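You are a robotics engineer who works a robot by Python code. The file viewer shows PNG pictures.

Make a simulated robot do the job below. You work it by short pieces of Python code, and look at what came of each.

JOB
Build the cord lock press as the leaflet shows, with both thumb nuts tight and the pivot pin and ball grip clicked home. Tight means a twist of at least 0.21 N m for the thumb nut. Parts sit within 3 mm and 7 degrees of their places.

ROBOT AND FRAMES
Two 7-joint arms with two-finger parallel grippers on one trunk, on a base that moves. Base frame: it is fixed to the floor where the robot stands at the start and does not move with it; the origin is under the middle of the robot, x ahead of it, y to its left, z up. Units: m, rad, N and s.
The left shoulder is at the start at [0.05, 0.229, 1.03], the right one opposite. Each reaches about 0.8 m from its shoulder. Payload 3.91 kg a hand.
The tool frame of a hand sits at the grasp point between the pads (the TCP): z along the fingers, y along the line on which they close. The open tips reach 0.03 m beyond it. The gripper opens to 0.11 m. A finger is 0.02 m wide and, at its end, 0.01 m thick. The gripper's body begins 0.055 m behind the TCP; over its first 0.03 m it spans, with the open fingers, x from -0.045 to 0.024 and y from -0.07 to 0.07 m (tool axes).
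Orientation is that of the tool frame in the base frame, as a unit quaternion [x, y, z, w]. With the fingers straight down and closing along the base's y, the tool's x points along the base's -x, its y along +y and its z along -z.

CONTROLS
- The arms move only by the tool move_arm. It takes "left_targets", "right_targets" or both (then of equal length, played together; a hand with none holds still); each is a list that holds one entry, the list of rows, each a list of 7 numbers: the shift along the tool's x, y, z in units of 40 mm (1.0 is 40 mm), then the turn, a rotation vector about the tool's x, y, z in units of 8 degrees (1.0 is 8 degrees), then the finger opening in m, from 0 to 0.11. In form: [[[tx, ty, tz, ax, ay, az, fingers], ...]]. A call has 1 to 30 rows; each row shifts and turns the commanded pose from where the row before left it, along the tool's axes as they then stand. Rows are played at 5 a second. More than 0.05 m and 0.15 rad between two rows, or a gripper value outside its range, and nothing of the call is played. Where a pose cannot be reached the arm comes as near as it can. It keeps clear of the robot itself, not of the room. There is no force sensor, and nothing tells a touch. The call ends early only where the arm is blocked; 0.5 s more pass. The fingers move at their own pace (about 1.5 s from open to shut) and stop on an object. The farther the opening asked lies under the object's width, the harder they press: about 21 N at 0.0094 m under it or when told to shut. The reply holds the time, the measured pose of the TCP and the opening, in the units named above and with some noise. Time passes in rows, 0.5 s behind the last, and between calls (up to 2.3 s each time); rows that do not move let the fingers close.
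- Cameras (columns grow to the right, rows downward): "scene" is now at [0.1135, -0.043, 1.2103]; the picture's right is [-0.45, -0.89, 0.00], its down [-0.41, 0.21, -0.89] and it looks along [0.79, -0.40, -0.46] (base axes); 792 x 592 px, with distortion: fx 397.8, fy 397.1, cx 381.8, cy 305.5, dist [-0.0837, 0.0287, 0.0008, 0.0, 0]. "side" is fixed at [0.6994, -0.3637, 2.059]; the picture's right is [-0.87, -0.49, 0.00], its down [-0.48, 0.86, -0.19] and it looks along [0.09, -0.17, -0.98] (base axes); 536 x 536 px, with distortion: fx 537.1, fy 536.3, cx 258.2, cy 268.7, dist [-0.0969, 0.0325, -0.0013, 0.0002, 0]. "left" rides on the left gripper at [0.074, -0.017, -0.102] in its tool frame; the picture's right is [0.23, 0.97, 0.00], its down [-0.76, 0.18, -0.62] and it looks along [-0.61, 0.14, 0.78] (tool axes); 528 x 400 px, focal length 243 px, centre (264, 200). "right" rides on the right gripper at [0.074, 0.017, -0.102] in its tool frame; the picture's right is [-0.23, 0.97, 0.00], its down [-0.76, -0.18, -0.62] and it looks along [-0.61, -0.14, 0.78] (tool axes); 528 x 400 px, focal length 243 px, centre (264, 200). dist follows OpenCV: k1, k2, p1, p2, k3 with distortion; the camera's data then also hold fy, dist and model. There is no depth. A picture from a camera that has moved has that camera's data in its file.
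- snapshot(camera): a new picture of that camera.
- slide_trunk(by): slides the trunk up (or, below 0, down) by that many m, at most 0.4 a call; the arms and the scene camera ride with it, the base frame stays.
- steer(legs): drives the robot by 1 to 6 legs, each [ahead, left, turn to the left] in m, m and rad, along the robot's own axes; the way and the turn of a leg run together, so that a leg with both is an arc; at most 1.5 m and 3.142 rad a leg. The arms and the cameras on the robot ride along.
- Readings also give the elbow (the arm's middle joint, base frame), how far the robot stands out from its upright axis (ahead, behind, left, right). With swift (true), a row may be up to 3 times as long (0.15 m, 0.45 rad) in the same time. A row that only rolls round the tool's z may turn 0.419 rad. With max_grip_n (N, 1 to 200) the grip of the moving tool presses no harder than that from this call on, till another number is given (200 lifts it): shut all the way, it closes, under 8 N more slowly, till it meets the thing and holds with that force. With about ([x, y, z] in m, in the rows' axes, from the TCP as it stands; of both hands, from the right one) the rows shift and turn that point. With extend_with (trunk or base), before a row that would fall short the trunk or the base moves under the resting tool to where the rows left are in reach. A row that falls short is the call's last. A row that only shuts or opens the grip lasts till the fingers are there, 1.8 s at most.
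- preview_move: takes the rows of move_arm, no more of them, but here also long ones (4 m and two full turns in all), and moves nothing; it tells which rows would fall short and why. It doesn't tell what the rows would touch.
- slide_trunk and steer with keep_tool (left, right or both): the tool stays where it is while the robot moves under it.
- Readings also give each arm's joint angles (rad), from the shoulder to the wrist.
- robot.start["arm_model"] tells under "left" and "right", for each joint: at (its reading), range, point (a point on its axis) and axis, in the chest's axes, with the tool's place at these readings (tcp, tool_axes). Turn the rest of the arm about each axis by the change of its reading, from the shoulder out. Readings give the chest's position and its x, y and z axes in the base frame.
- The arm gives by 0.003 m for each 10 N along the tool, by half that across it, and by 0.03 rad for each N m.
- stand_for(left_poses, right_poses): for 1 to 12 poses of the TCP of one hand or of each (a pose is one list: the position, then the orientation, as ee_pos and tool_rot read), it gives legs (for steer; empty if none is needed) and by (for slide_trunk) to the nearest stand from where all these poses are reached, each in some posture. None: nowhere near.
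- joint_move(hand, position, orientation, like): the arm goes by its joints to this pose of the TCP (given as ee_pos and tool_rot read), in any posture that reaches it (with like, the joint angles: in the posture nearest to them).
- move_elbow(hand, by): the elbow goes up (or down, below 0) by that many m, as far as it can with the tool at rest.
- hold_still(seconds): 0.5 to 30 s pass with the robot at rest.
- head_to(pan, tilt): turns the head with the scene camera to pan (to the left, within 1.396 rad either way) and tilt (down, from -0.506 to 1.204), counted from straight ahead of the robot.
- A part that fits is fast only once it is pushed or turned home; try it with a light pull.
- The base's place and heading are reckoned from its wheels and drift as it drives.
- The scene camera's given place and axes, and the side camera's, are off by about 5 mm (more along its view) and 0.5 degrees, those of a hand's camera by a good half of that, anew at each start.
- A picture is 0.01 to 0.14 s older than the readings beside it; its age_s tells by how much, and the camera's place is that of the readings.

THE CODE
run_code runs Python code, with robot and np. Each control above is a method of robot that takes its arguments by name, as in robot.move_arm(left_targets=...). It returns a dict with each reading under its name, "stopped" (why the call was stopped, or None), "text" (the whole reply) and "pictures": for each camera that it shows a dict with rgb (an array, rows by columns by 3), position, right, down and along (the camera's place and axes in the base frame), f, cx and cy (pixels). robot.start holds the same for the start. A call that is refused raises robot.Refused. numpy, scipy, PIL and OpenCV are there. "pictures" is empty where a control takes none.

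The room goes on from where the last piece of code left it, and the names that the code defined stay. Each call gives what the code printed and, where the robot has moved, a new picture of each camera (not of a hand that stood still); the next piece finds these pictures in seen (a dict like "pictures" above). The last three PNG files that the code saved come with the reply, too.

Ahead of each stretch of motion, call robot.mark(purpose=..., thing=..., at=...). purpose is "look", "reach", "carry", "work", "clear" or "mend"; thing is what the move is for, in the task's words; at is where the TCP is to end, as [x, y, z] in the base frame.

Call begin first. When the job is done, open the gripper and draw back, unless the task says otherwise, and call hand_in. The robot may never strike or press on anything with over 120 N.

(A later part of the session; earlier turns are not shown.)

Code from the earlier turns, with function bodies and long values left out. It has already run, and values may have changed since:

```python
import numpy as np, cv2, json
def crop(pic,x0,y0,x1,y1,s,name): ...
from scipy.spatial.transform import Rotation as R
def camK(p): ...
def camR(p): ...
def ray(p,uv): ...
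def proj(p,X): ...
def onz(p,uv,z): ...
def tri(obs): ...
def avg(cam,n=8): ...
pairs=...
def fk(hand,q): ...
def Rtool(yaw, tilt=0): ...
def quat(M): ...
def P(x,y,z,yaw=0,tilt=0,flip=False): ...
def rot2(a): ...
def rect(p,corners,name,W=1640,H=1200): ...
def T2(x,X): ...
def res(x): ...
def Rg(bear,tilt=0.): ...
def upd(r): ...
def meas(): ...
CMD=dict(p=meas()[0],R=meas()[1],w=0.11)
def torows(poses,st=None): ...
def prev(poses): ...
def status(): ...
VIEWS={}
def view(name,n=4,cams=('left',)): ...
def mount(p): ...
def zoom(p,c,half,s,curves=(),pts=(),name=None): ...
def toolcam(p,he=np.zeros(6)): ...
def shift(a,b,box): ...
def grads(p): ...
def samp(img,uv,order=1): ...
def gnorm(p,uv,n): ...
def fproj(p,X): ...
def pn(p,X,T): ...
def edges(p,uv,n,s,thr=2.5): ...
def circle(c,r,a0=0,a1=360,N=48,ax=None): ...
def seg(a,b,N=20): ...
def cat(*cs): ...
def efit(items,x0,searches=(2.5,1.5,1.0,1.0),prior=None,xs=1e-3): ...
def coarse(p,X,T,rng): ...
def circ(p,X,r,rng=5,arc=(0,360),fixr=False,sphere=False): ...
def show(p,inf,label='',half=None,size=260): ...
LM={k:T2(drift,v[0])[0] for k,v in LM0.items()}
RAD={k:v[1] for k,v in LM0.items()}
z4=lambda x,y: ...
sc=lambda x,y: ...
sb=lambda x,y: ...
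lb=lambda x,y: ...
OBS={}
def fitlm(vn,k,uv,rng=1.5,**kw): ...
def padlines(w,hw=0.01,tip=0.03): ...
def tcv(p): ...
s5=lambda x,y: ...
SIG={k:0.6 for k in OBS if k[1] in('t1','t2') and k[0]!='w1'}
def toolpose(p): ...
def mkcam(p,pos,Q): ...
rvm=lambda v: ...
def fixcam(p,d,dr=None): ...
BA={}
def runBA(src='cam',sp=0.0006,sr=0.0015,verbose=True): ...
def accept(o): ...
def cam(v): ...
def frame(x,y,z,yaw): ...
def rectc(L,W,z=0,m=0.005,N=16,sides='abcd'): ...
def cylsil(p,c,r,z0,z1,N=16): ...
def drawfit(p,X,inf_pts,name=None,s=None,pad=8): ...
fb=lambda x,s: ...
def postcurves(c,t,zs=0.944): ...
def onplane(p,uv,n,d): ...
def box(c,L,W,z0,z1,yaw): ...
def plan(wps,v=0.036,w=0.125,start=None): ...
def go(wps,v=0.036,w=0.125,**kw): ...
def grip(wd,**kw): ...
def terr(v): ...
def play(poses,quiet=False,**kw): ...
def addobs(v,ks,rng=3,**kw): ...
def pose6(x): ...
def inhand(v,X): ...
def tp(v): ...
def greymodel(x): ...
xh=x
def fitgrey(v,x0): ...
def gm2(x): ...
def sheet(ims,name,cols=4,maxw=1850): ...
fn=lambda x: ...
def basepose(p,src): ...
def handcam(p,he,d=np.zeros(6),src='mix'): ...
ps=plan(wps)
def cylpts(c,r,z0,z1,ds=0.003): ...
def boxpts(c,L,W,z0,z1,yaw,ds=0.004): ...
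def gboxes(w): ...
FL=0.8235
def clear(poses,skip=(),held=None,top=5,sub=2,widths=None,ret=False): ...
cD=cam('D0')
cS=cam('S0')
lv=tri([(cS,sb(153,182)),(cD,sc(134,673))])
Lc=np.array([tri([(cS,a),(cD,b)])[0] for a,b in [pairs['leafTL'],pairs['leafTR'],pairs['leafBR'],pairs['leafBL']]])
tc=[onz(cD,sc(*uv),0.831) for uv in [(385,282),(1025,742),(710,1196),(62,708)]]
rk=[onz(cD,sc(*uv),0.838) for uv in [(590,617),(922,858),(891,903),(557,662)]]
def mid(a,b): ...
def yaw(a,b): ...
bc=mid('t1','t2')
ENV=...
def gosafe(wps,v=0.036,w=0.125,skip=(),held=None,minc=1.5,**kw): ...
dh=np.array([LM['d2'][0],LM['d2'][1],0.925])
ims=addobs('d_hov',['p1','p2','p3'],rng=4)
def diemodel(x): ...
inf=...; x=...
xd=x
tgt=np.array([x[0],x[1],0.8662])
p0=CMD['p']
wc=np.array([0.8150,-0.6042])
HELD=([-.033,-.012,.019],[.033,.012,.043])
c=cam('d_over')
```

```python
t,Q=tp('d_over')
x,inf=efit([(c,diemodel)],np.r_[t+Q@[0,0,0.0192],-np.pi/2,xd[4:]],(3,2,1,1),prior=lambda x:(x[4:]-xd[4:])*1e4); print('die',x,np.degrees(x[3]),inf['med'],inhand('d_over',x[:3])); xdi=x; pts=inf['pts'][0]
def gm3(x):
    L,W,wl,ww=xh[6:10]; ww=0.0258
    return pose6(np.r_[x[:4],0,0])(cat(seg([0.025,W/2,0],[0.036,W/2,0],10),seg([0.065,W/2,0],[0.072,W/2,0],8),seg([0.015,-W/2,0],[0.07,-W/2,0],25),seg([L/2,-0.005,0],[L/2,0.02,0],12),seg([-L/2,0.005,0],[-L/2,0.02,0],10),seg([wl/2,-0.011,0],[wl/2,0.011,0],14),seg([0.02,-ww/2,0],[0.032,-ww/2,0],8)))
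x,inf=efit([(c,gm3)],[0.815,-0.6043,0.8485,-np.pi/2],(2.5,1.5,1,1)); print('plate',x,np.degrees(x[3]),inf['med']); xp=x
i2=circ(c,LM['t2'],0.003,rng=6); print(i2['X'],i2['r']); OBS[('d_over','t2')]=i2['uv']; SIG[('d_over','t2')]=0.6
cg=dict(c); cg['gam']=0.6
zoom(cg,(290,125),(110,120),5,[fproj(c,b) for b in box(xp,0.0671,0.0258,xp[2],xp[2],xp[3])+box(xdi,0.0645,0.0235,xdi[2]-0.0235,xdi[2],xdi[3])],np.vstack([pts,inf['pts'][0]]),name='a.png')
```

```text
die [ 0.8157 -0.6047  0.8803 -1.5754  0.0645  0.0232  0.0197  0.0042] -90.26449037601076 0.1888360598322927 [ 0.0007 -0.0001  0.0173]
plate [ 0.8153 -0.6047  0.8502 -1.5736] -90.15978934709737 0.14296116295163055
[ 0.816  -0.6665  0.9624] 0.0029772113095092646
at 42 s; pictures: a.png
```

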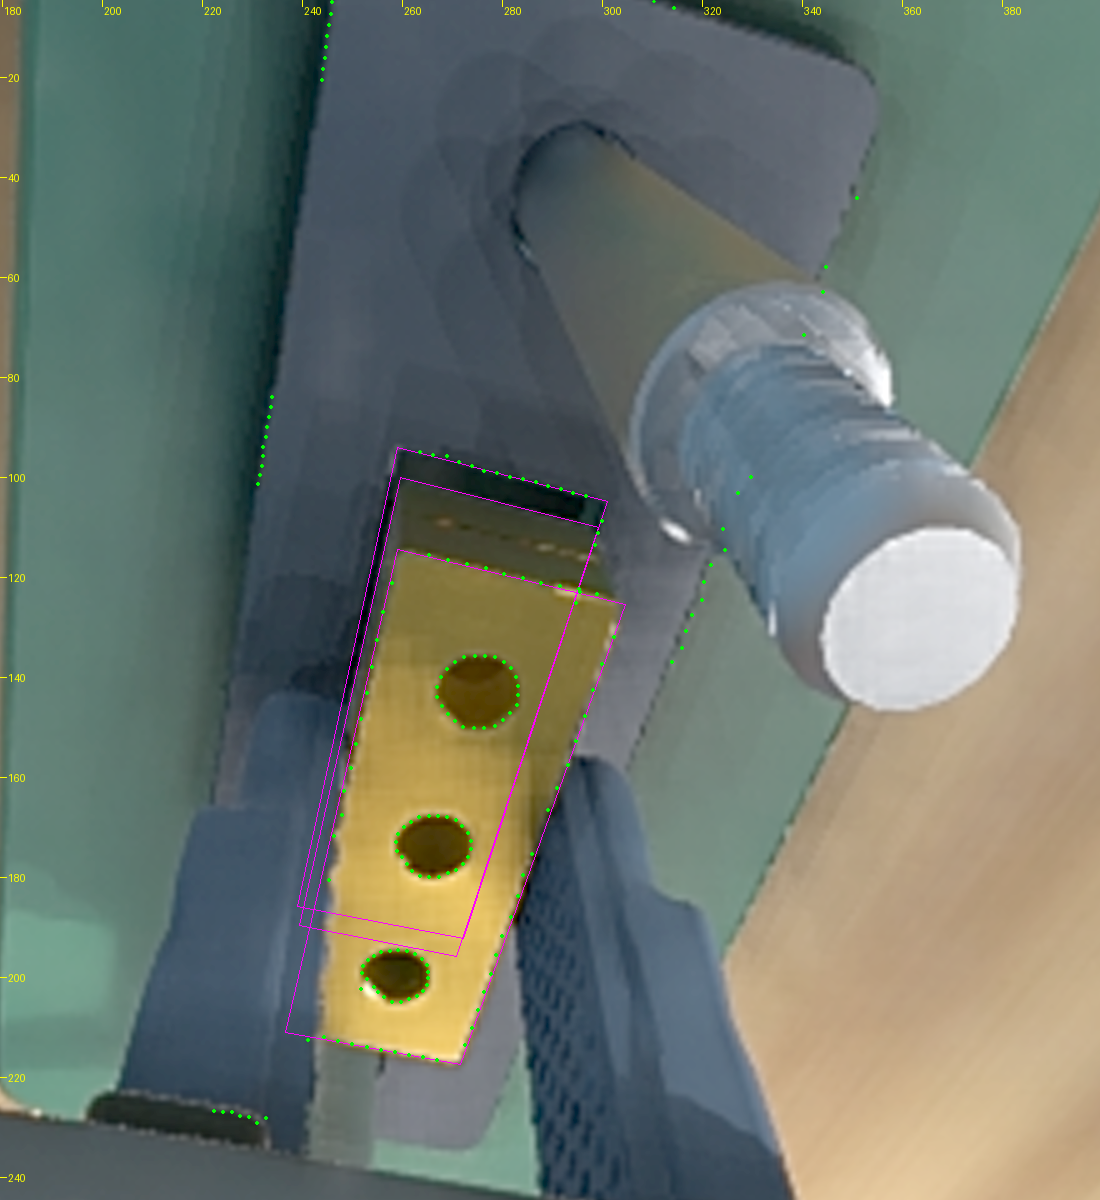

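```python
p=CMD['p']+[-0.0004,0,-0.0150]
go([(p,None,None,0.005)])
grip(0.036)
V=view('d_rel',cams=('left','scene')); c=cam('d_rel'); t,Q=tp('d_rel')
x,inf=efit([(c,diemodel)],np.r_[t+Q@[0,0,0.0178],-np.pi/2,xd[4:]],(3,2,1,1),prior=lambda x:(x[4:]-xd[4:])*1e4); print('die',x[:4],inf['med'],inhand('d_rel',x[:3]))
ENV['die']=boxpts([0.815,-0.6042],.065,.0235,.84,.8645,np.pi/2)
accept(runBA('mix',sp=0.0005,sr=0.002,verbose=False))
cD=cam('D0')
for k in ['spc1','spc2']: LM[k]=onz(cD,OBS[('D0',k)],0.835); ENV[k]=cylpts(LM[k],.013,FL,.837); print(k,LM[k])
ra=[onz(cD,sc(*uv),0.831) for uv in [(396,614),(262,808),(524,708),(395,900),(672,812),(524,1024),(804,906),(656,1121)]]; print(np.array(ra))
ENV['rails']=np.vstack([boxpts((ra[i]+ra[i+1])/2,np.linalg.norm(ra[i]-ra[i+1]),.008,FL,.831,np.arctan2(*(ra[i]-ra[i+1])[1::-1])) for i in (0,2,4,6)])
def ringpose(xy,zc,bear,tilt,ahead=0.003):
    """zc: height of the lowest fingertip corner; the ring's axis lies 'ahead' of that corner"""
    Q=Rg(bear,tilt); f=np.array([np.cos(np.radians(bear)),np.sin(np.radians(bear)),0])
    corner=np.array([xy[0],xy[1],zc])-f*ahead
    return corner-Q@np.array([-0.01,0,0.03]),Q
def scan(xy,zc,wd,bears,tilts,skip,ahead=0.003):
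    for ti in tilts:
        out=[]
        for b in bears:
            p,Q=ringpose(xy,zc,b,ti,ahead); cl=[c_ for c_ in clear([(p,Q,wd)],skip,sub=0,ret=True) if c_[0]!='floor']
            wr=p-Q[:,2]*0.19; out.append(f"{b}:{cl[0][0]}/{cl[0][1]} {cl[0][2]} d{np.linalg.norm(wr-SH):.2f}")
        print(ti,' | '.join(out))
SH=np.array([0.134,-0.464,1.178])+np.array([[0.445,-0.8955,0],[0.8955,0.445,0],[0,0,1]]).T@[0.05,0.229,0]; print(SH)
for k,wd in [('spc2',.04),('spc1',.04)]:
    print(k); scan(LM[k],FL+0.002,wd,[-110,-95,-80,-45,-20,0,20],[28],[k])
for k in ['t1','t2']:
    print(k); scan(LM[k],0.851,0.034,[-90,-60,-40,-20,0],[28],['grey'])
sheet([zoom(cam('d_rel_scene'),(335,310),(65,55),7),zoom(c,(280,140),(90,100),4)],'a.png')
```

```text
t 43.3 tcp [ 0.8148 -0.6042  0.8829] err mm [ 0.2  0.  -0.1] rot mrad [-1.4 -1.4 -0. ] w 0.0237 q [1.477, 1.323, -1.813, 1.323, -1.511, 1.241, -0.469] elb [0.6688, -0.3604, 1.1675] chest [0.1341, -0.4643, 1.1826]  
t 43.9 tcp [ 0.8154 -0.6034  0.8822] err mm [ 0.8  0.8 -0.8] rot mrad [-1.4 -1.4 -0. ] w 0.0361 q [1.475, 1.323, -1.813, 1.321, -1.511, 1.237, -0.469] elb [0.6674, -0.3575, 1.167] chest [0.1341, -0.4643, 1.1825]  
die [ 0.8148 -0.6045  0.8661 -1.5771] 0.15614894083418218 [ 0.0008 -0.0001  0.0163]
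spc1 [ 0.9538 -0.3018  0.835 ]
spc2 [ 0.7205 -0.39    0.835 ]
[[ 0.8908 -0.3194  0.831 ]
 [ 0.8977 -0.1874  0.831 ]
 [ 0.8002 -0.3116  0.831 ]
 [ 0.8063 -0.1832  0.831 ]
 [ 0.6985 -0.3048  0.831 ]
 [ 0.7091 -0.1626  0.831 ]
 [ 0.6085 -0.2978  0.831 ]
 [ 0.6193 -0.1552  0.831 ]]
[ 0.3613 -0.4069  1.178 ]
spc2
28 -110:rack/tip+ 4.2 d0.44 | -95:pin/fing- -0.2 d0.41 | -80:rack/tip- 4.1 d0.39 | -45:plg/fing- -6.6 d0.34 | -20:plg/fing- -7.4 d0.31 | 0:plg/fing- -6.7 d0.30 | 20:rack/tip- -4.7 d0.31
spc1
28 -110:lever/box -11.2 d0.67 | -95:lever/box -11.5 d0.65 | -80:lever/rail -2.1 d0.63 | -45:lever/rail -1.3 d0.57 | -20:lever/rail 11.3 d0.54 | 0:bush1/fing+ 10.2 d0.53 | 20:bush1/fing+ 12.6 d0.53
t1
28 -90:post1/rail 6.9 d0.47 | -60:die/tip+ 5.2 d0.43 | -40:die/tip+ -0.3 d0.41 | -20:die/tip+ -0.6 d0.40 | 0:die/tip+ 2.3 d0.40
t2
28 -90:post2/rail 6.8 d0.50 | -60:post2/rail 6.8 d0.46 | -40:die/tip- 2.8 d0.45 | -20:die/tip- 1.4 d0.45 | 0:die/tip- 2.3 d0.46
at 44 s; pictures: scene, left, side, a.png
```

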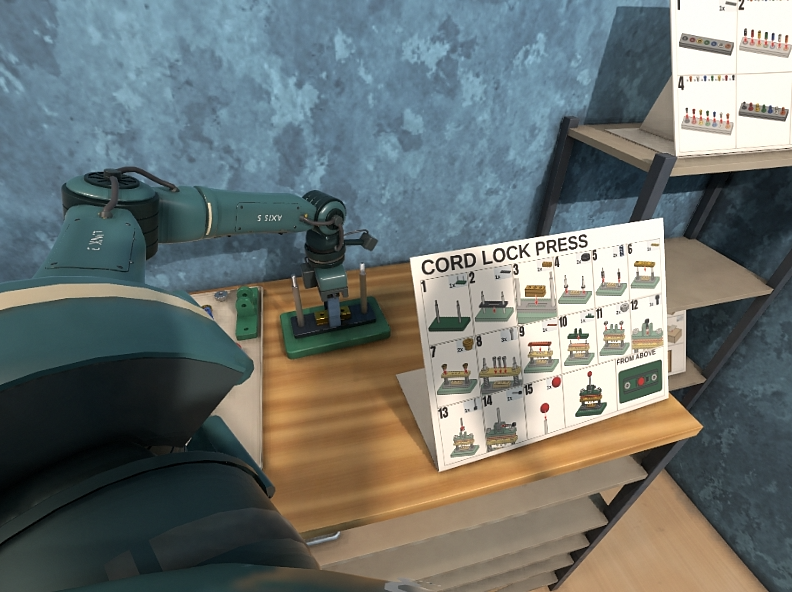

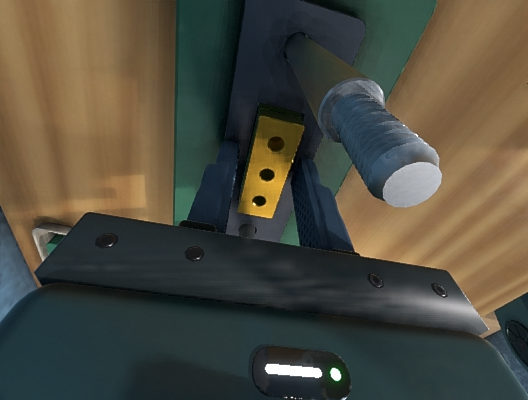

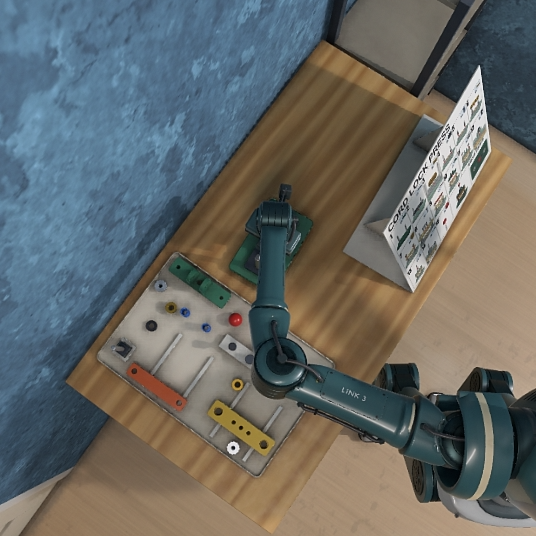

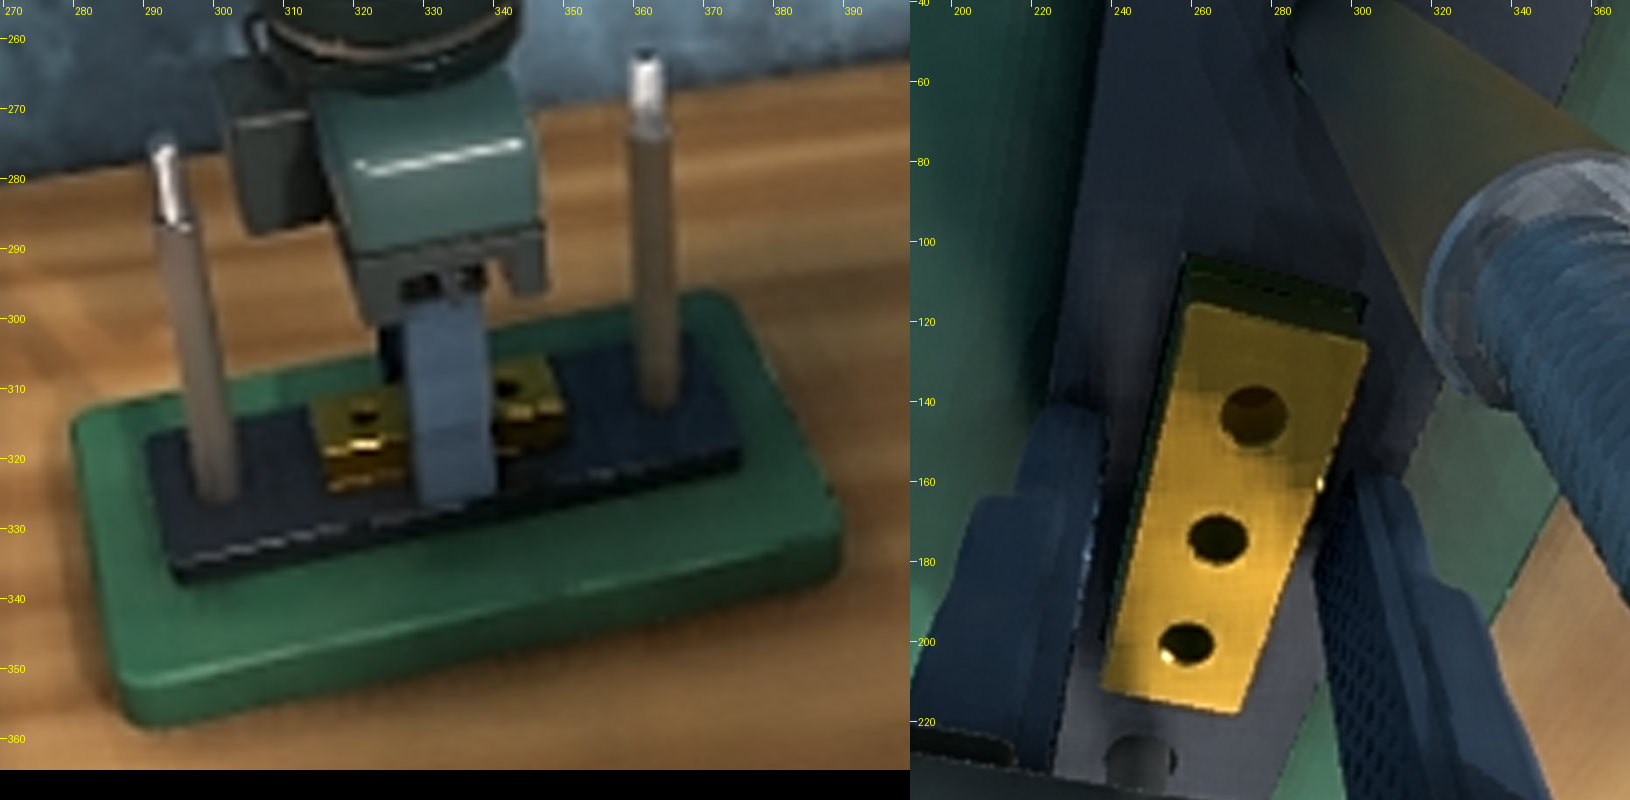

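```python
ENV['die']=boxpts([0.815,-0.6042],.065,.0235,.84,.866,np.pi/2); ENV['grey']=boxpts(bc,0.158,0.056,0.84,0.850,np.pi/2)
scan(LM['spc2'],FL+0.002,0.037,[-90,-85,-80,-75],[28],['spc2'])
p,Q=ringpose(LM['spc2'],FL+0.002,-83,28)
p0=CMD['p']
robot.mark(purpose='reach',thing='black spacer',at=p.tolist())
gosafe([(p0+[-0.004,0,0.035],None,None,0.02),([0.745,-0.59,0.945],None,0.037),([0.72,-0.47,0.94],Rg(-85,20)),(p+[0,0,0.055],Q)])
V=view('s2_hov'); c=cam('s2_hov')
zoom(c,(264,135),(220,135),3.5,[fproj(c,circle(LM['spc2'],0.013,0,367.5,49)[0])],name='a.png')
```

```text
28 -90:pin/fing- 2.1 d0.41 | -85:pin/fing- 4.8 d0.40 | -80:rack/tip- 4.1 d0.39 | -75:rack/tip- 2.3 d0.38
clear [('die', 'tip-', 5.7, '2/24'), ('grey', 'tip+', 6.9, '1/24'), ('post1', 'box', 8.9, '1/24'), ('base', 'tip+', 16.4, '1/24')]
t 46.7 tcp [ 0.7191 -0.3825  0.9122] err mm [-0.4 -0.7  0.5] rot mrad [ 1.  -4.1 -4.5] w 0.0364 q [1.737, 2.388, -1.937, 1.936, -1.4, 1.04, -0.89] elb [0.4687, -0.1198, 1.1388] chest [0.1337, -0.4654, 1.1825]
at 47 s; pictures: scene, left, side, a.png
```

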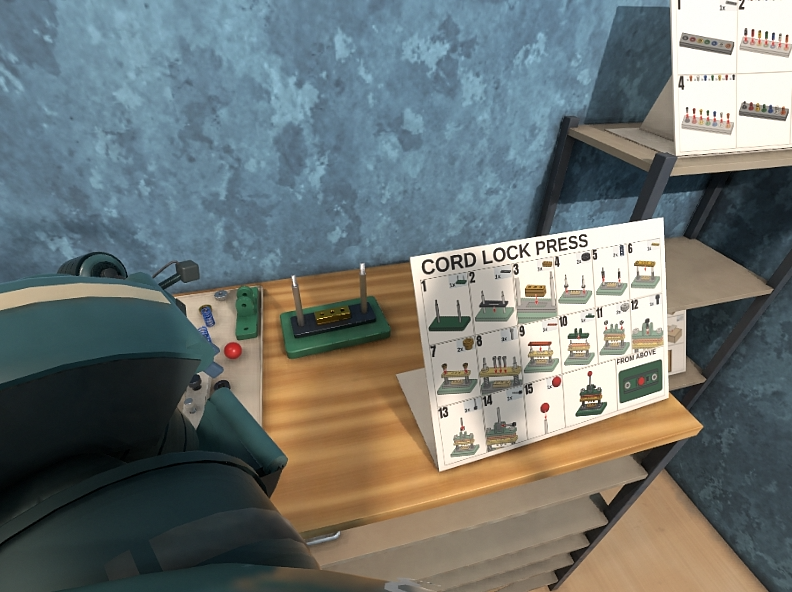

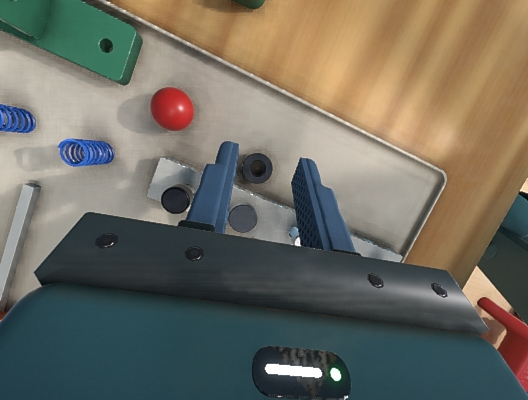

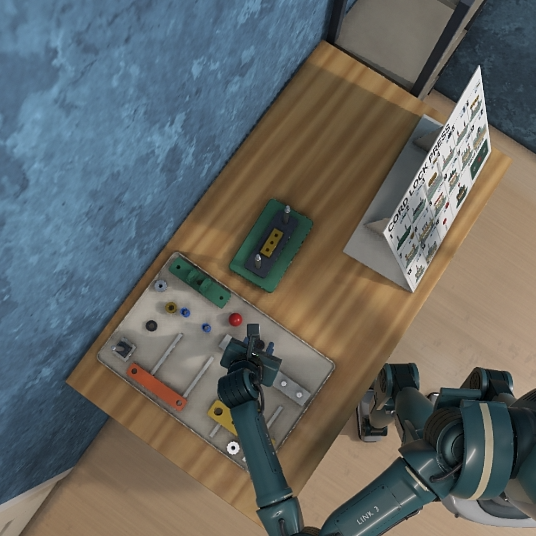

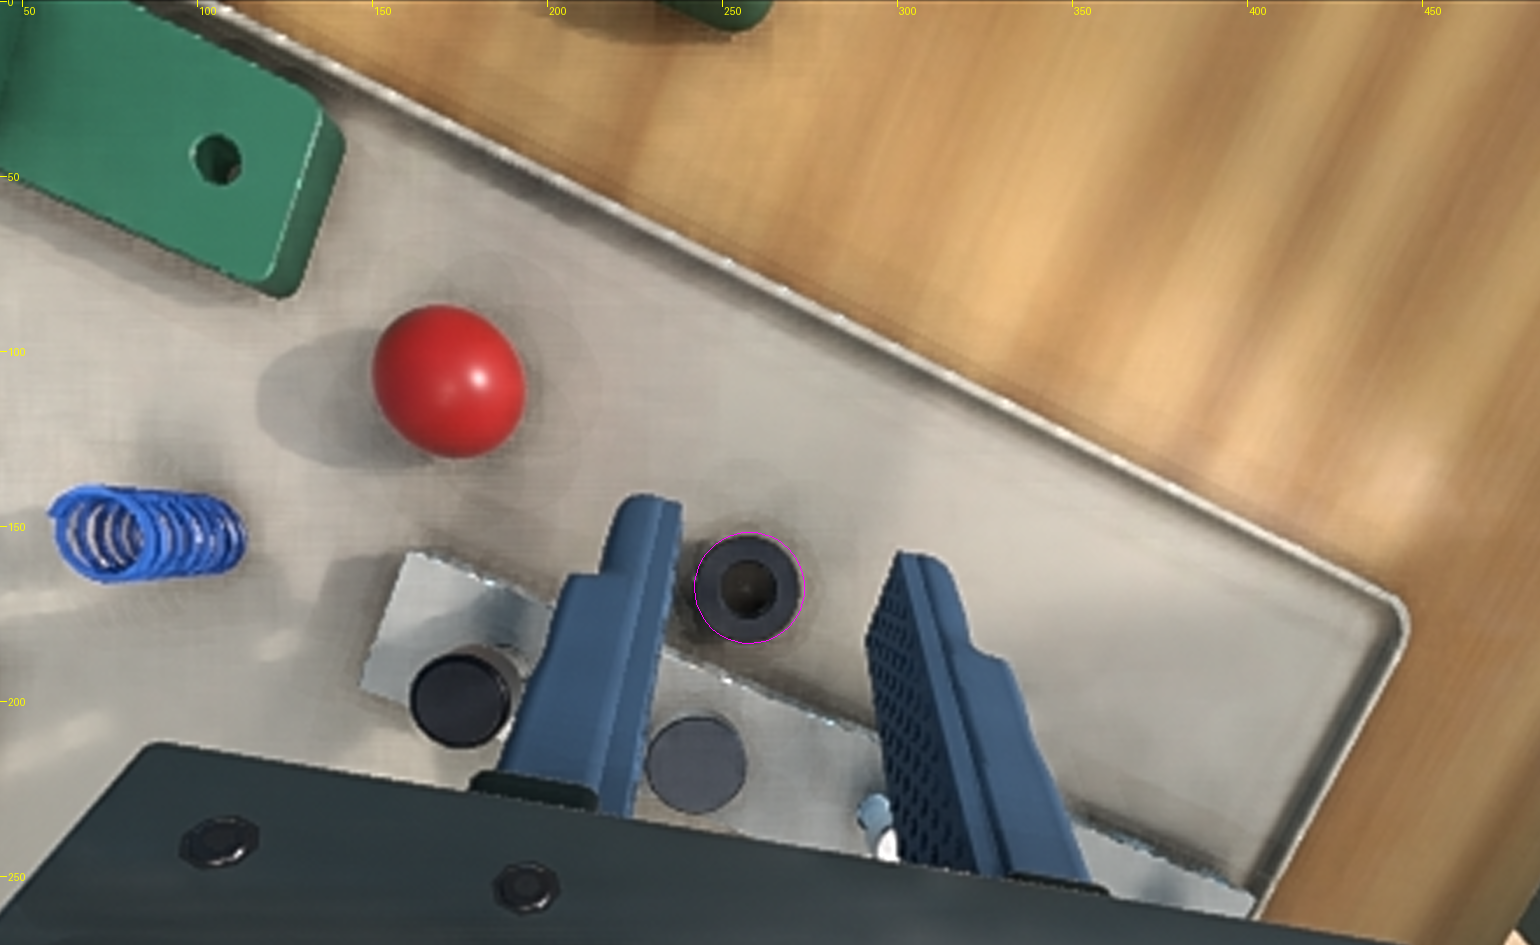

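```python
RAD.update(spc1=.0068,spc2=.0068,plg=.0105,pin=.008)
ims=addobs('s2_hov',['spc2','b2','ball','plg','pin'],rng=2)
inf=fitlm('w1','spc2',z4(861,852),r=0.0065,rng=1); ims.append(show(VIEWS['w1'],inf))
RAD.update(spr1=.0087,spr2=.0087)
inf=circ(c,onz(c,(64+0+(105-0)/3.5-20+0.0,152.5),0.859),0.0095,rng=3); ims.append(show(c,inf)); print(inf['X'],inf['r'])
for k in [('D0','spr1'),('D0','spr2')]: OBS.pop(k,None)
accept(runBA('mix',sp=0.0005,sr=0.002)); 
for k in ['spc2','spc1','ball','plg','pin','b2','p1','spr1','spr2']: print(k,LM[k],np.round(BA['sd']['lm'][k]*1e3,1))
sheet(ims,'a.png',8)
```

```text
s2_hov spc2 r 6.78 d mm [0.31 0.05] med 0.22
s2_hov b2 r 4.39 d mm [-0.94  0.77] med 0.15
s2_hov ball r 15.36 d mm [-0.16  0.58] med 0.1
s2_hov plg r 10.94 d mm [0.7  0.36] med 0.12
s2_hov pin r 8.7 d mm [ 0.46 -0.91] med 0.12
[ 0.842  -0.3622  0.859 ] 0.009306435106796055
cost 30.88236641136563 n 426
he [-0.0012 -0.0017  0.0001  0.0027  0.0047 -0.004 ] sd [0.0003 0.0003 0.0003 0.0019 0.0017 0.0016]
dr [-0.0006  0.0022  0.0311] sd [0.0016 0.0027 0.0047]
S0 [-0.0058  0.0021 -0.0028  0.0067  0.006  -0.0008] sd [0.0019 0.0026 0.0023 0.0025 0.0027 0.0045]
D0 [-0.0008  0.0024 -0.0013  0.0041  0.0035 -0.0021] sd [0.005  0.0058 0.0019 0.0047 0.004  0.0046]
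sc [-0.006   0.0024 -0.0027  0.0014  0.0061  0.0021] sd [0.0027 0.0029 0.0032 0.0037 0.0043 0.0031]
d_hov [ 0.81  0.18 -0.01  0.29 -0.75 -0.2 ] ee-cam [-0.01  0.43  0.45]
d_over [-0.46  0.17  0.26 -0.43 -0.41 -0.39] ee-cam [-1.46 -0.91  0.48]
g_hov [-0.06 -0.44  0.   -0.31 -0.14 -0.46] ee-cam [-1.25 -0.79 -0.17]
g_low [ 0.54 -0.07 -1.21  0.74  0.62  0.43] ee-cam [-0.7  -0.41  0.48]
g_mid [-0.2   0.02  0.04 -0.04 -0.01 -0.19] ee-cam [ 0.09 -0.94  1.64]
g_pre [ 0.2  -0.11  0.06 -0.44  0.1   1.47] ee-cam [ 0.44  1.4  -0.3 ]
s2_hov [-0.18 -0.15  0.72 -0.99 -1.33  0.19] ee-cam [-1.17 -1.82  2.03]
w1 [-0.25  0.2  -0.03 -0.31  4.28 -0.6 ] ee-cam [-0.15  1.48  0.84]
w2 [-0.09  0.13 -0.26  0.72  0.52  2.21] ee-cam [-0.29  0.02 -0.04]
w1 rms 0.11 {}
w2 rms 0.19 {'pin': [0.9, -0.3]}
D0 rms 0.14 {}
S0 rms 0.18 {}
L0 rms 0.22 {}
w1_scene rms 0.2 {}
w2_scene rms 0.07 {}
g_pre rms 0.07 {}
g_hov rms 0.05 {}
g_mid rms 0.01 {}
g_low rms 0.17 {}
d_hov rms 0.05 {}
d_over rms 0.08 {}
s2_hov rms 0.04 {}
spc2 [ 0.7204 -0.3901  0.8311] [0.4 0.4 0.9]
spc1 [ 0.9548 -0.3015  0.8311] [1.3 1.2 1. ]
ball [ 0.7967 -0.4119  0.8354] [0.3 0.3 0.5]
plg [ 0.722  -0.3519  0.8601] [0.4 0.4 1. ]
pin [ 0.7682 -0.356   0.8812] [0.4 0.4 0.9]
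b2 [ 0.8504 -0.4382  0.8364] [0.4 0.4 0.5]
p1 [ 0.6723 -0.3484  0.8628] [0.5 0.5 0.7]
spr1 [ 0.9023 -0.3684  0.8569] [ 1.2  4.9 12.9]
spr2 [ 0.8414 -0.3642  0.8569] [ 4.4  4.7 12.9]
at 47 s; pictures: a.png
```

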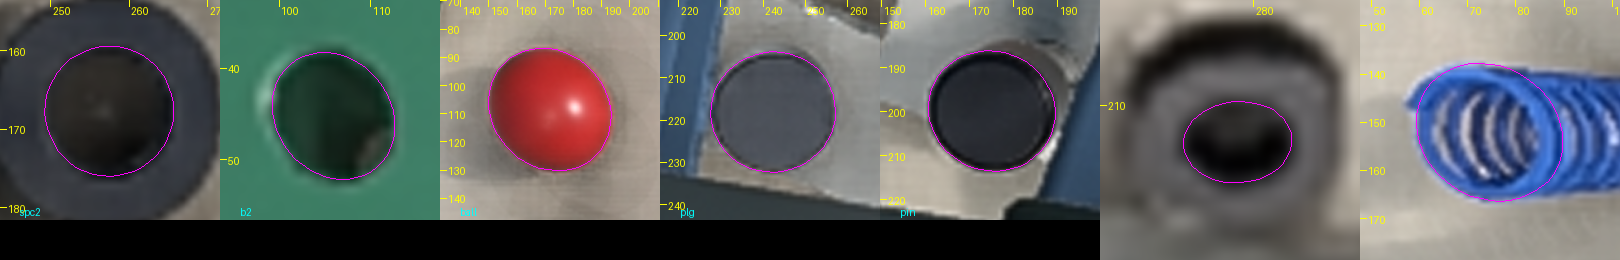

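```python
FL=0.822
def refresh():
    for k in ['p1','p2','p3']:
        if k in ENV: ENV[k]=cylpts(LM[k],.0065,.837,LM[k][2])
    for k,r_ in dict(pin=.009,plg=.011).items():
        if k in ENV: ENV[k]=cylpts(LM[k],r_,.837,LM[k][2])
    for k,r_ in dict(spr1=.0098,spr2=.0098,spc1=.013,spc2=.013,bush1=.0135,bush2=.0135,nutF=.0145,nutN=.0145).items():
        if k in ENV: ENV[k]=cylpts(LM[k],r_,FL,LM[k][2]+0.001)
OBS[('s2_hov','spr2')]=inf['uv']; SIG[('s2_hov','spr2')]=0.7
refresh()
here=circ(cam('s2_hov'),LM['spc2'],0.0068,rng=1)['X']; off=tp('s2_hov')[0]-CMD['p']; print(here,off)
p,Q=ringpose(here,0.8239,-83,28,0.0025); p=p-off*[1,1,0.5]
gosafe([(p+[0,0,0.015],Q),(p,None,None,0.008)],v=0.02,minc=1.0)
grip(0.0); del ENV['spc2']
V=view('s2_closed',n=2); print(inhand('s2_closed',circ(cam('s2_closed'),LM['spc2'],0.0068,rng=3)['X']))
ph,Qh=ringpose(LM['t1'],0.9725,-83,28,0.0025)
robot.mark(purpose='carry',thing='black spacer',at=(ph-[0,0,0.12]).tolist())
p0=CMD['p']
gosafe([(p0+[0,0,0.05],None,None,0.022),([0.765,-0.47,ph[2]+0.004],),(ph,Qh)],minc=1.0)
V=view('s2_over'); c=cam('s2_over')
zoom(c,(264,165),(60,50),8,name='a.png')
```

```text
[ 0.7204 -0.3901  0.8311] [-0.0001 -0.      0.0004]
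clear [('floor', 'tip+', 1.7, '12/12'), ('rack', 'tip-', 5.1, '12/12'), ('spc2', 'tip+', 5.4, '9/12'), ('pin', 'fing-', 6.1, '8/12')]
t 48.2 tcp [ 0.7185 -0.3831  0.8545] err mm [-1.  -0.7 -0.4] rot mrad [ 3.9 -6.  -1. ] w 0.0364 q [1.82, 2.361, -2.133, 1.857, -1.456, 0.93, -0.942] elb [0.4805, -0.1234, 1.1243] chest [0.1337, -0.4654, 1.1827]  
t 49.0 tcp [ 0.7182 -0.3832  0.8544] err mm [-1.3 -0.8 -0.5] rot mrad [ 3.9 -6.  -1. ] w 0.0249 q [1.82, 2.361, -2.133, 1.855, -1.456, 0.93, -0.942] elb [0.4794, -0.1242, 1.1176] chest [0.1335, -0.4655, 1.1825]  
[-0.0034 -0.0007  0.0247]
clear [('floor', 'tip+', 5.6, '1/20'), ('plg', 'fing-', 6.2, '1/20'), ('post1', 'tip-', 10.0, '20/20'), ('rack', 'tip-', 10.2, '1/20')]
t 51.5 tcp [ 0.8127 -0.5355  1.0041] err mm [-0.6 -0.9  0.4] rot mrad [ 3.9 -6.  -1. ] w 0.0249 q [1.707, 1.833, -1.695, 1.655, -1.354, 1.159, -0.569] elb [0.6063, -0.2177, 1.1685] chest [0.1341, -0.4643, 1.1811]
at 51 s; pictures: scene, left, side, a.png
```

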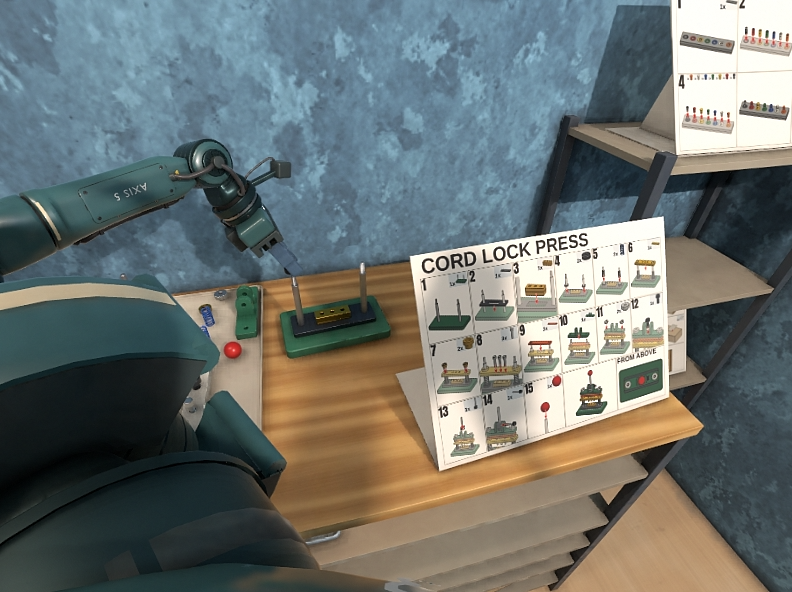

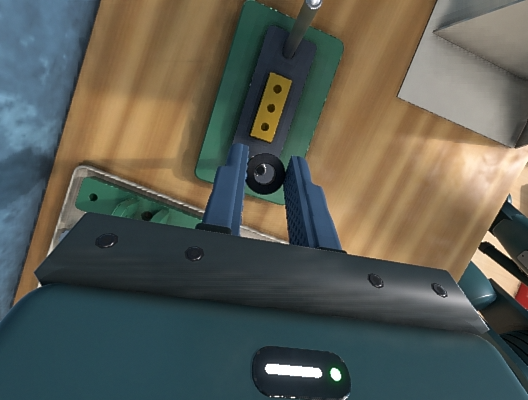

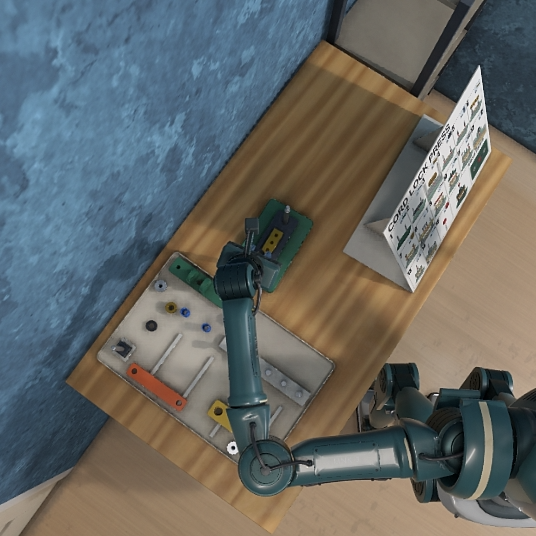

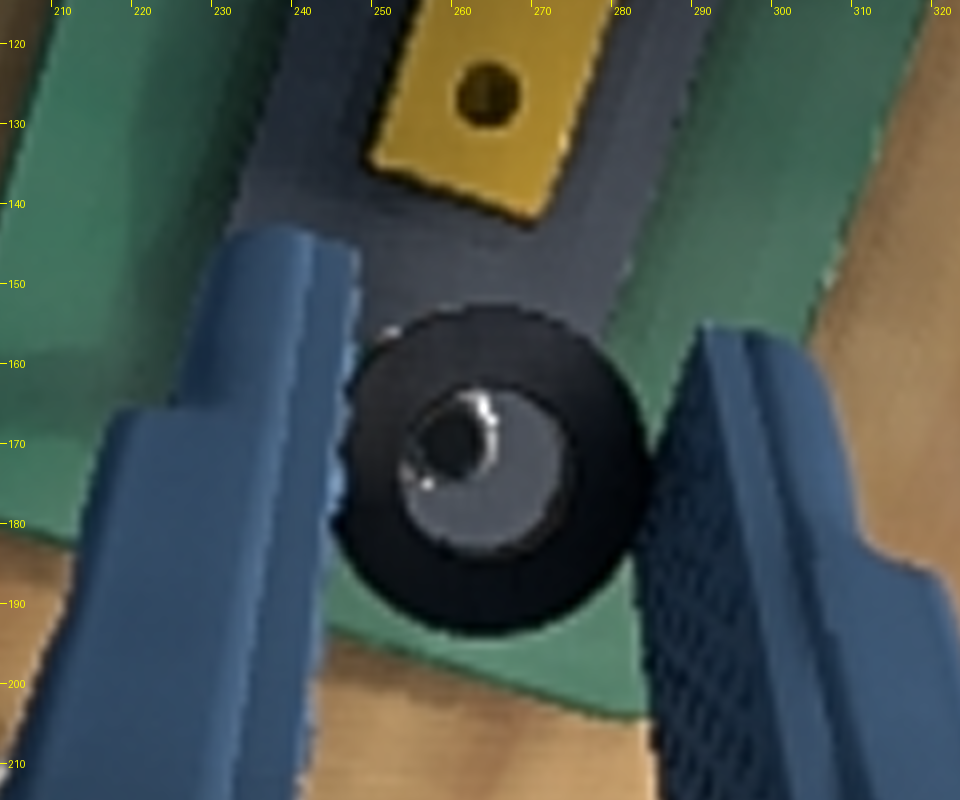

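```python
def ringfit(c,X,ro,arcs,r_free=False):
    fn=lambda x: cat(*[circle([x[0],x[1],X[2]],x[2],a0,a1,24) for a0,a1 in arcs])
    d,_=coarse(c,*fn([X[0],X[1],ro]),5); X0=onz(c,fproj(c,X)[0]+d,X[2])
    x,inf=efit([(c,fn)],[X0[0],X0[1],ro],(1.5,1,1),prior=lambda x:(x[2]-ro)*(1e2 if r_free else 3e3))
    inf.update(X=np.array([x[0],x[1],X[2]]),r=x[2],curve=fproj(c,circle([x[0],x[1],X[2]],x[2],0,367.5,49)[0])); return inf
t,Q=tp('s2_over'); Xr=t+Q@[-0.0034,0,0.0247]; print(Xr)
a=ringfit(c,Xr,0.0127,[(-83-55,-83+55),(97-55,97+55)],True); print('ring',a['X'],a['r'],a['med'])
b=circ(c,onz(c,(259.5,170.3),0.9625),0.003,rng=0.5,fixr=True); print('post',b['X'],LM['t1'])
zoom(c,(264,172),(28,26),14,[a['curve'],b['curve']],a['pts'][0],name='a.png')
print('corr mm',(b['X']-a['X'])[:2]*1e3)
```

```text
[ 0.8142 -0.5439  0.9803]
ring [ 0.8141 -0.5433  0.9803] 0.012652041031418553 0.06898404584572447
post [ 0.8154 -0.5439  0.9625] [ 0.8142 -0.5423  0.9619]
corr mm [ 1.2909 -0.5398]
at 51 s; pictures: a.png
```

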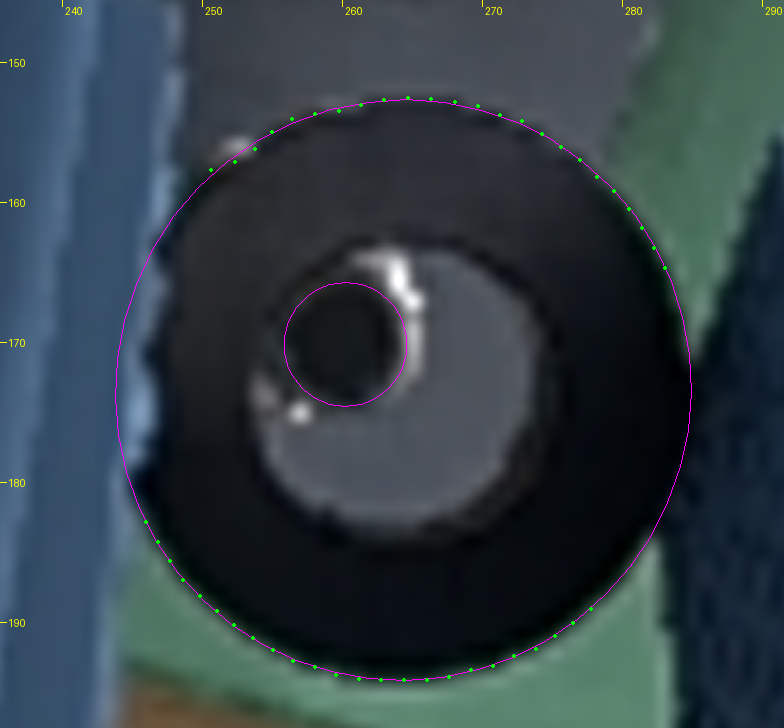

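```python
OBS[('s2_over','t1')]=b['uv']; SIG[('s2_over','t1')]=0.5
go([(CMD['p']+[0.0013,-0.0005,-0.022],)],v=0.010)
def ringcheck(v,Xh,ro,post,bear,arc=55,rng=3):
    c=cam(v); t,Q=tp(v); Xr=t+Q@Xh
    a=ringfit(c,Xr,ro,[(bear-arc,bear+arc),(bear+180-arc,bear+180+arc)],True)
    b=circ(c,LM[post],0.003,rng=rng,fixr=True)
    d=(b['X']-a['X'])[:2]; print('ring',a['X'],round(a['r']*1e3,2),round(a['med'],2),'post',b['X'],round(b['med'],2),'corr mm',d*1e3)
    im=zoom(c,fproj(c,Xr)[0],(28,26),12,[a['curve'],b['curve']],a['pts'][0]); return d,im,a,b
V=view('s2_stud'); d,im,a,b=ringcheck('s2_stud',[-0.0034,0,0.0247],0.0127,'t1',-83); sheet([im],'a.png')
```

```text
t 52.6 tcp [ 0.8137 -0.5365  0.9822] err mm [-0.9 -1.4  0.5] rot mrad [ 3.9 -6.  -1. ] w 0.0249 q [1.677, 1.826, -1.745, 1.644, -1.34, 1.084, -0.595] elb [0.6058, -0.2188, 1.1686] chest [0.1341, -0.4642, 1.1811]  
ring [ 0.8153 -0.5433  0.9578] 12.65 0.08 post [ 0.8159 -0.5441  0.9619] 0.2 corr mm [ 0.6362 -0.7512]
at 53 s; pictures: scene, left, side, a.png
```

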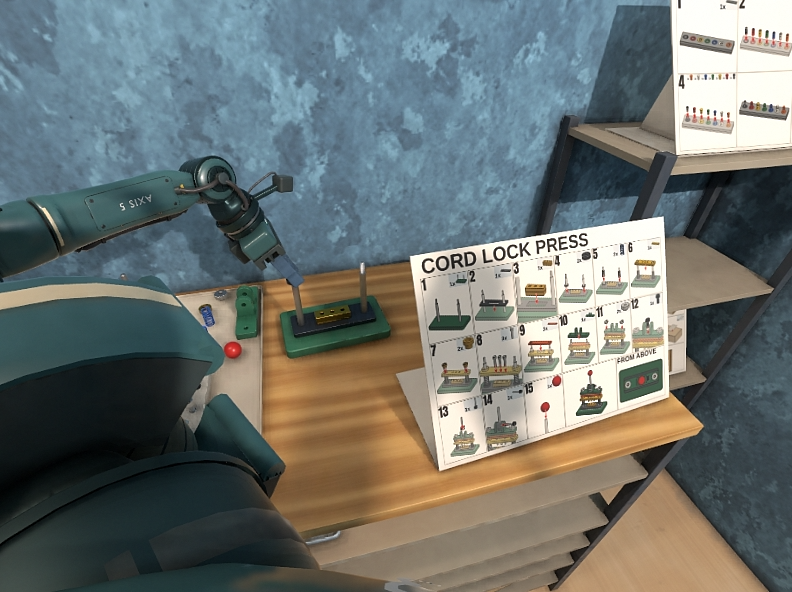

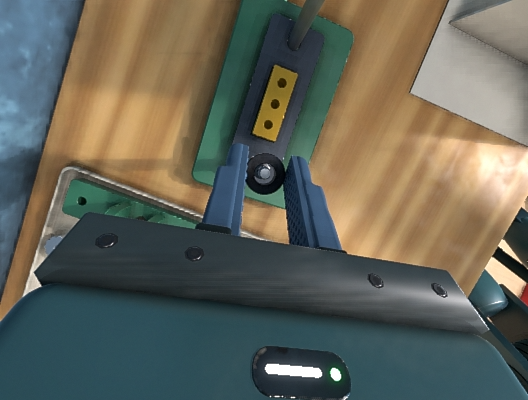

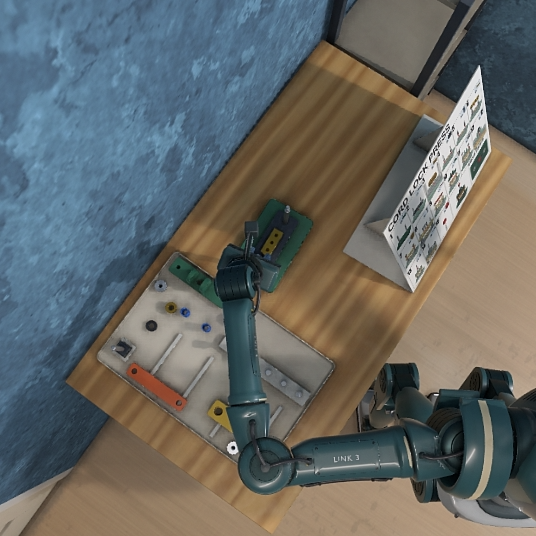

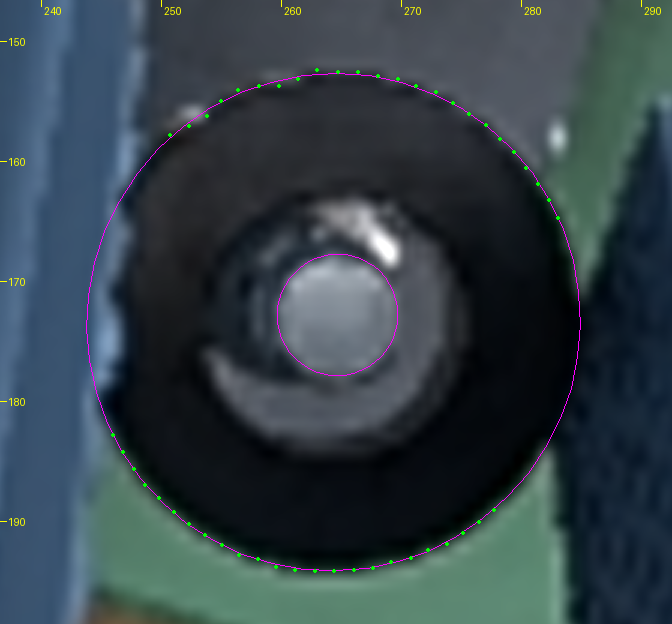

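```python
OBS[('s2_stud','t1')]=b['uv']; SIG[('s2_stud','t1')]=0.4
p=CMD['p']+[d[0],d[1],0]
go([(p-[0,0,0.003],),(p-[0,0,0.018],)],v=0.004)
V=view('s2_sh'); d,im,a,b=ringcheck('s2_sh',[-0.0034,0,0.0247],0.0127,'t1',-83); sheet([im],'a.png')
print(inhand('s2_sh',a['X']))
```

```text
t 54.2 tcp [ 0.8141 -0.5372  0.9632] err mm [-1.1 -1.3 -0.5] rot mrad [ 3.9 -6.  -1. ] w 0.0249 q [1.655, 1.815, -1.785, 1.634, -1.328, 1.025, -0.614] elb [0.6096, -0.2228, 1.1731] chest [0.1341, -0.4643, 1.1811]  
ring [ 0.8161 -0.5442  0.9395] 12.66 0.1 post [ 0.8157 -0.544   0.9619] 0.23 corr mm [-0.4384  0.2862]
[-0.0039 -0.0001  0.0245]
at 54 s; pictures: scene, left, side, a.png
```

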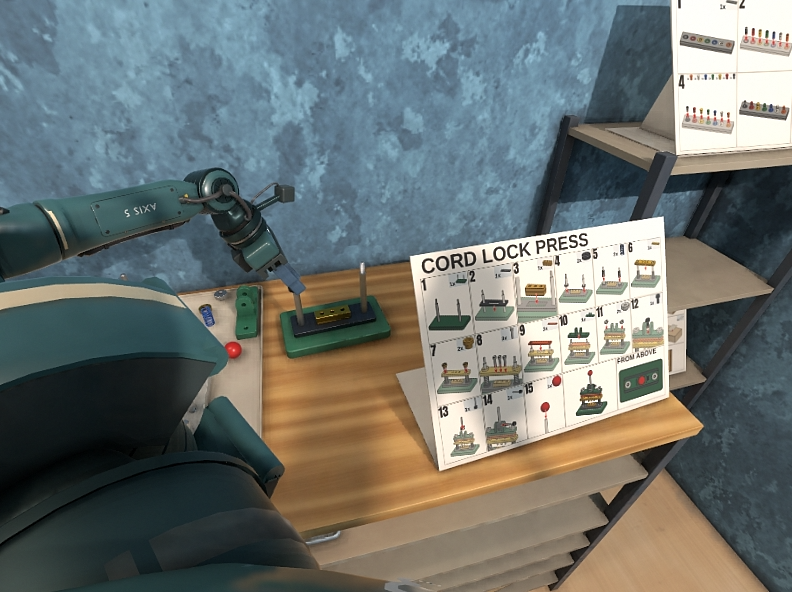

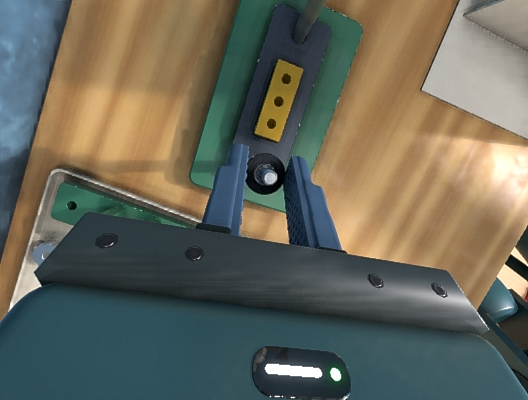

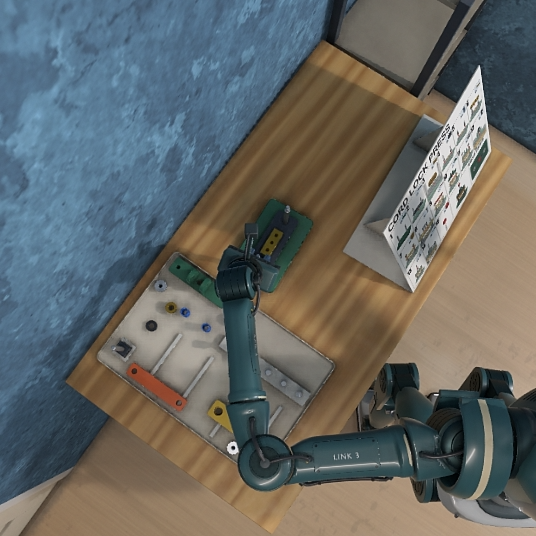

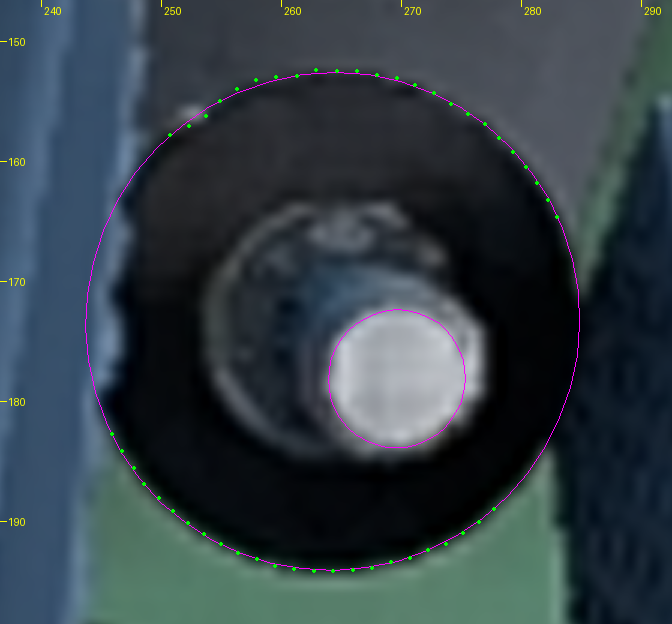

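```python
OBS[('s2_sh','t1')]=b['uv']; SIG[('s2_sh','t1')]=0.4
def cornerz(): return (CMD['p']+CMD['R']@[-0.01,0,0.03])[2]
p=CMD['p']+[-0.0003,0.0002,0.8528-cornerz()]
gosafe([(p+[0,0,0.012],),(p,None,None,0.007)],v=0.022,skip=[('post1','tip+'),('post1','tip-')])
grip(0.037)
V=view('s2_rel',n=2)
ENV['sp_a']=cylpts(LM['t1'],.013,.85,.860)
accept(runBA('mix',sp=0.0006,sr=0.002,verbose=False)); refresh(); print(LM['t1'],LM['t2'],LM['spc1'])
pk,Qk=ringpose(LM['spc1'],0.8239,8,28,0.0025)
p0=CMD['p']; f=np.array([np.cos(np.radians(-83)),np.sin(np.radians(-83)),0])
robot.mark(purpose='reach',thing='second black spacer',at=pk.tolist())
gosafe([(p0-f*0.025+[0,0,0.03],None,None,0.02),([0.84,-0.44,0.965],Rg(-50,28),0.04),([0.92,-0.33,0.95],Rg(-5,28)),(pk+[0,0,0.055],Qk)])
V=view('s1_hov'); c=cam('s1_hov')
sheet([zoom(c,(264,135),(220,135),3,[fproj(c,circle(LM['spc1'],0.013,0,367.5,49)[0])]),zoom(cam('s2_rel'),(280,190),(60,60),4)],'a.png')
```

```text
clear [('post1', 'fing+', -5.3, '13/14'), ('grey', 'tip+', 2.8, '14/14'), ('die', 'tip+', 12.1, '11/14'), ('base', 'tip+', 12.3, '14/14')]
Traceback (most recent call last):
  File "code42", line 5, in <module>
    gosafe([(p+[0,0,0.012],),(p,None,None,0.007)],v=0.022,skip=[('post1','tip+'),('post1','tip-')])
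    ~~~~~~^^^^^^^^^^^^^^^^^^^^^^^^^^^^^^^^^^^^^^^^^^^^^^^^^^^^^^^^^^^^^^^^^^^^^^^^^^^^^^^^^^^^^^^^^
  File "code32", line 6, in gosafe
    if cl[0][2]<minc: raise RuntimeError('too close')
                      ^^^^^^^^^^^^^^^^^^^^^^^^^^^^^^^
RuntimeError: too close
at 54 s; pictures: scene, side
```

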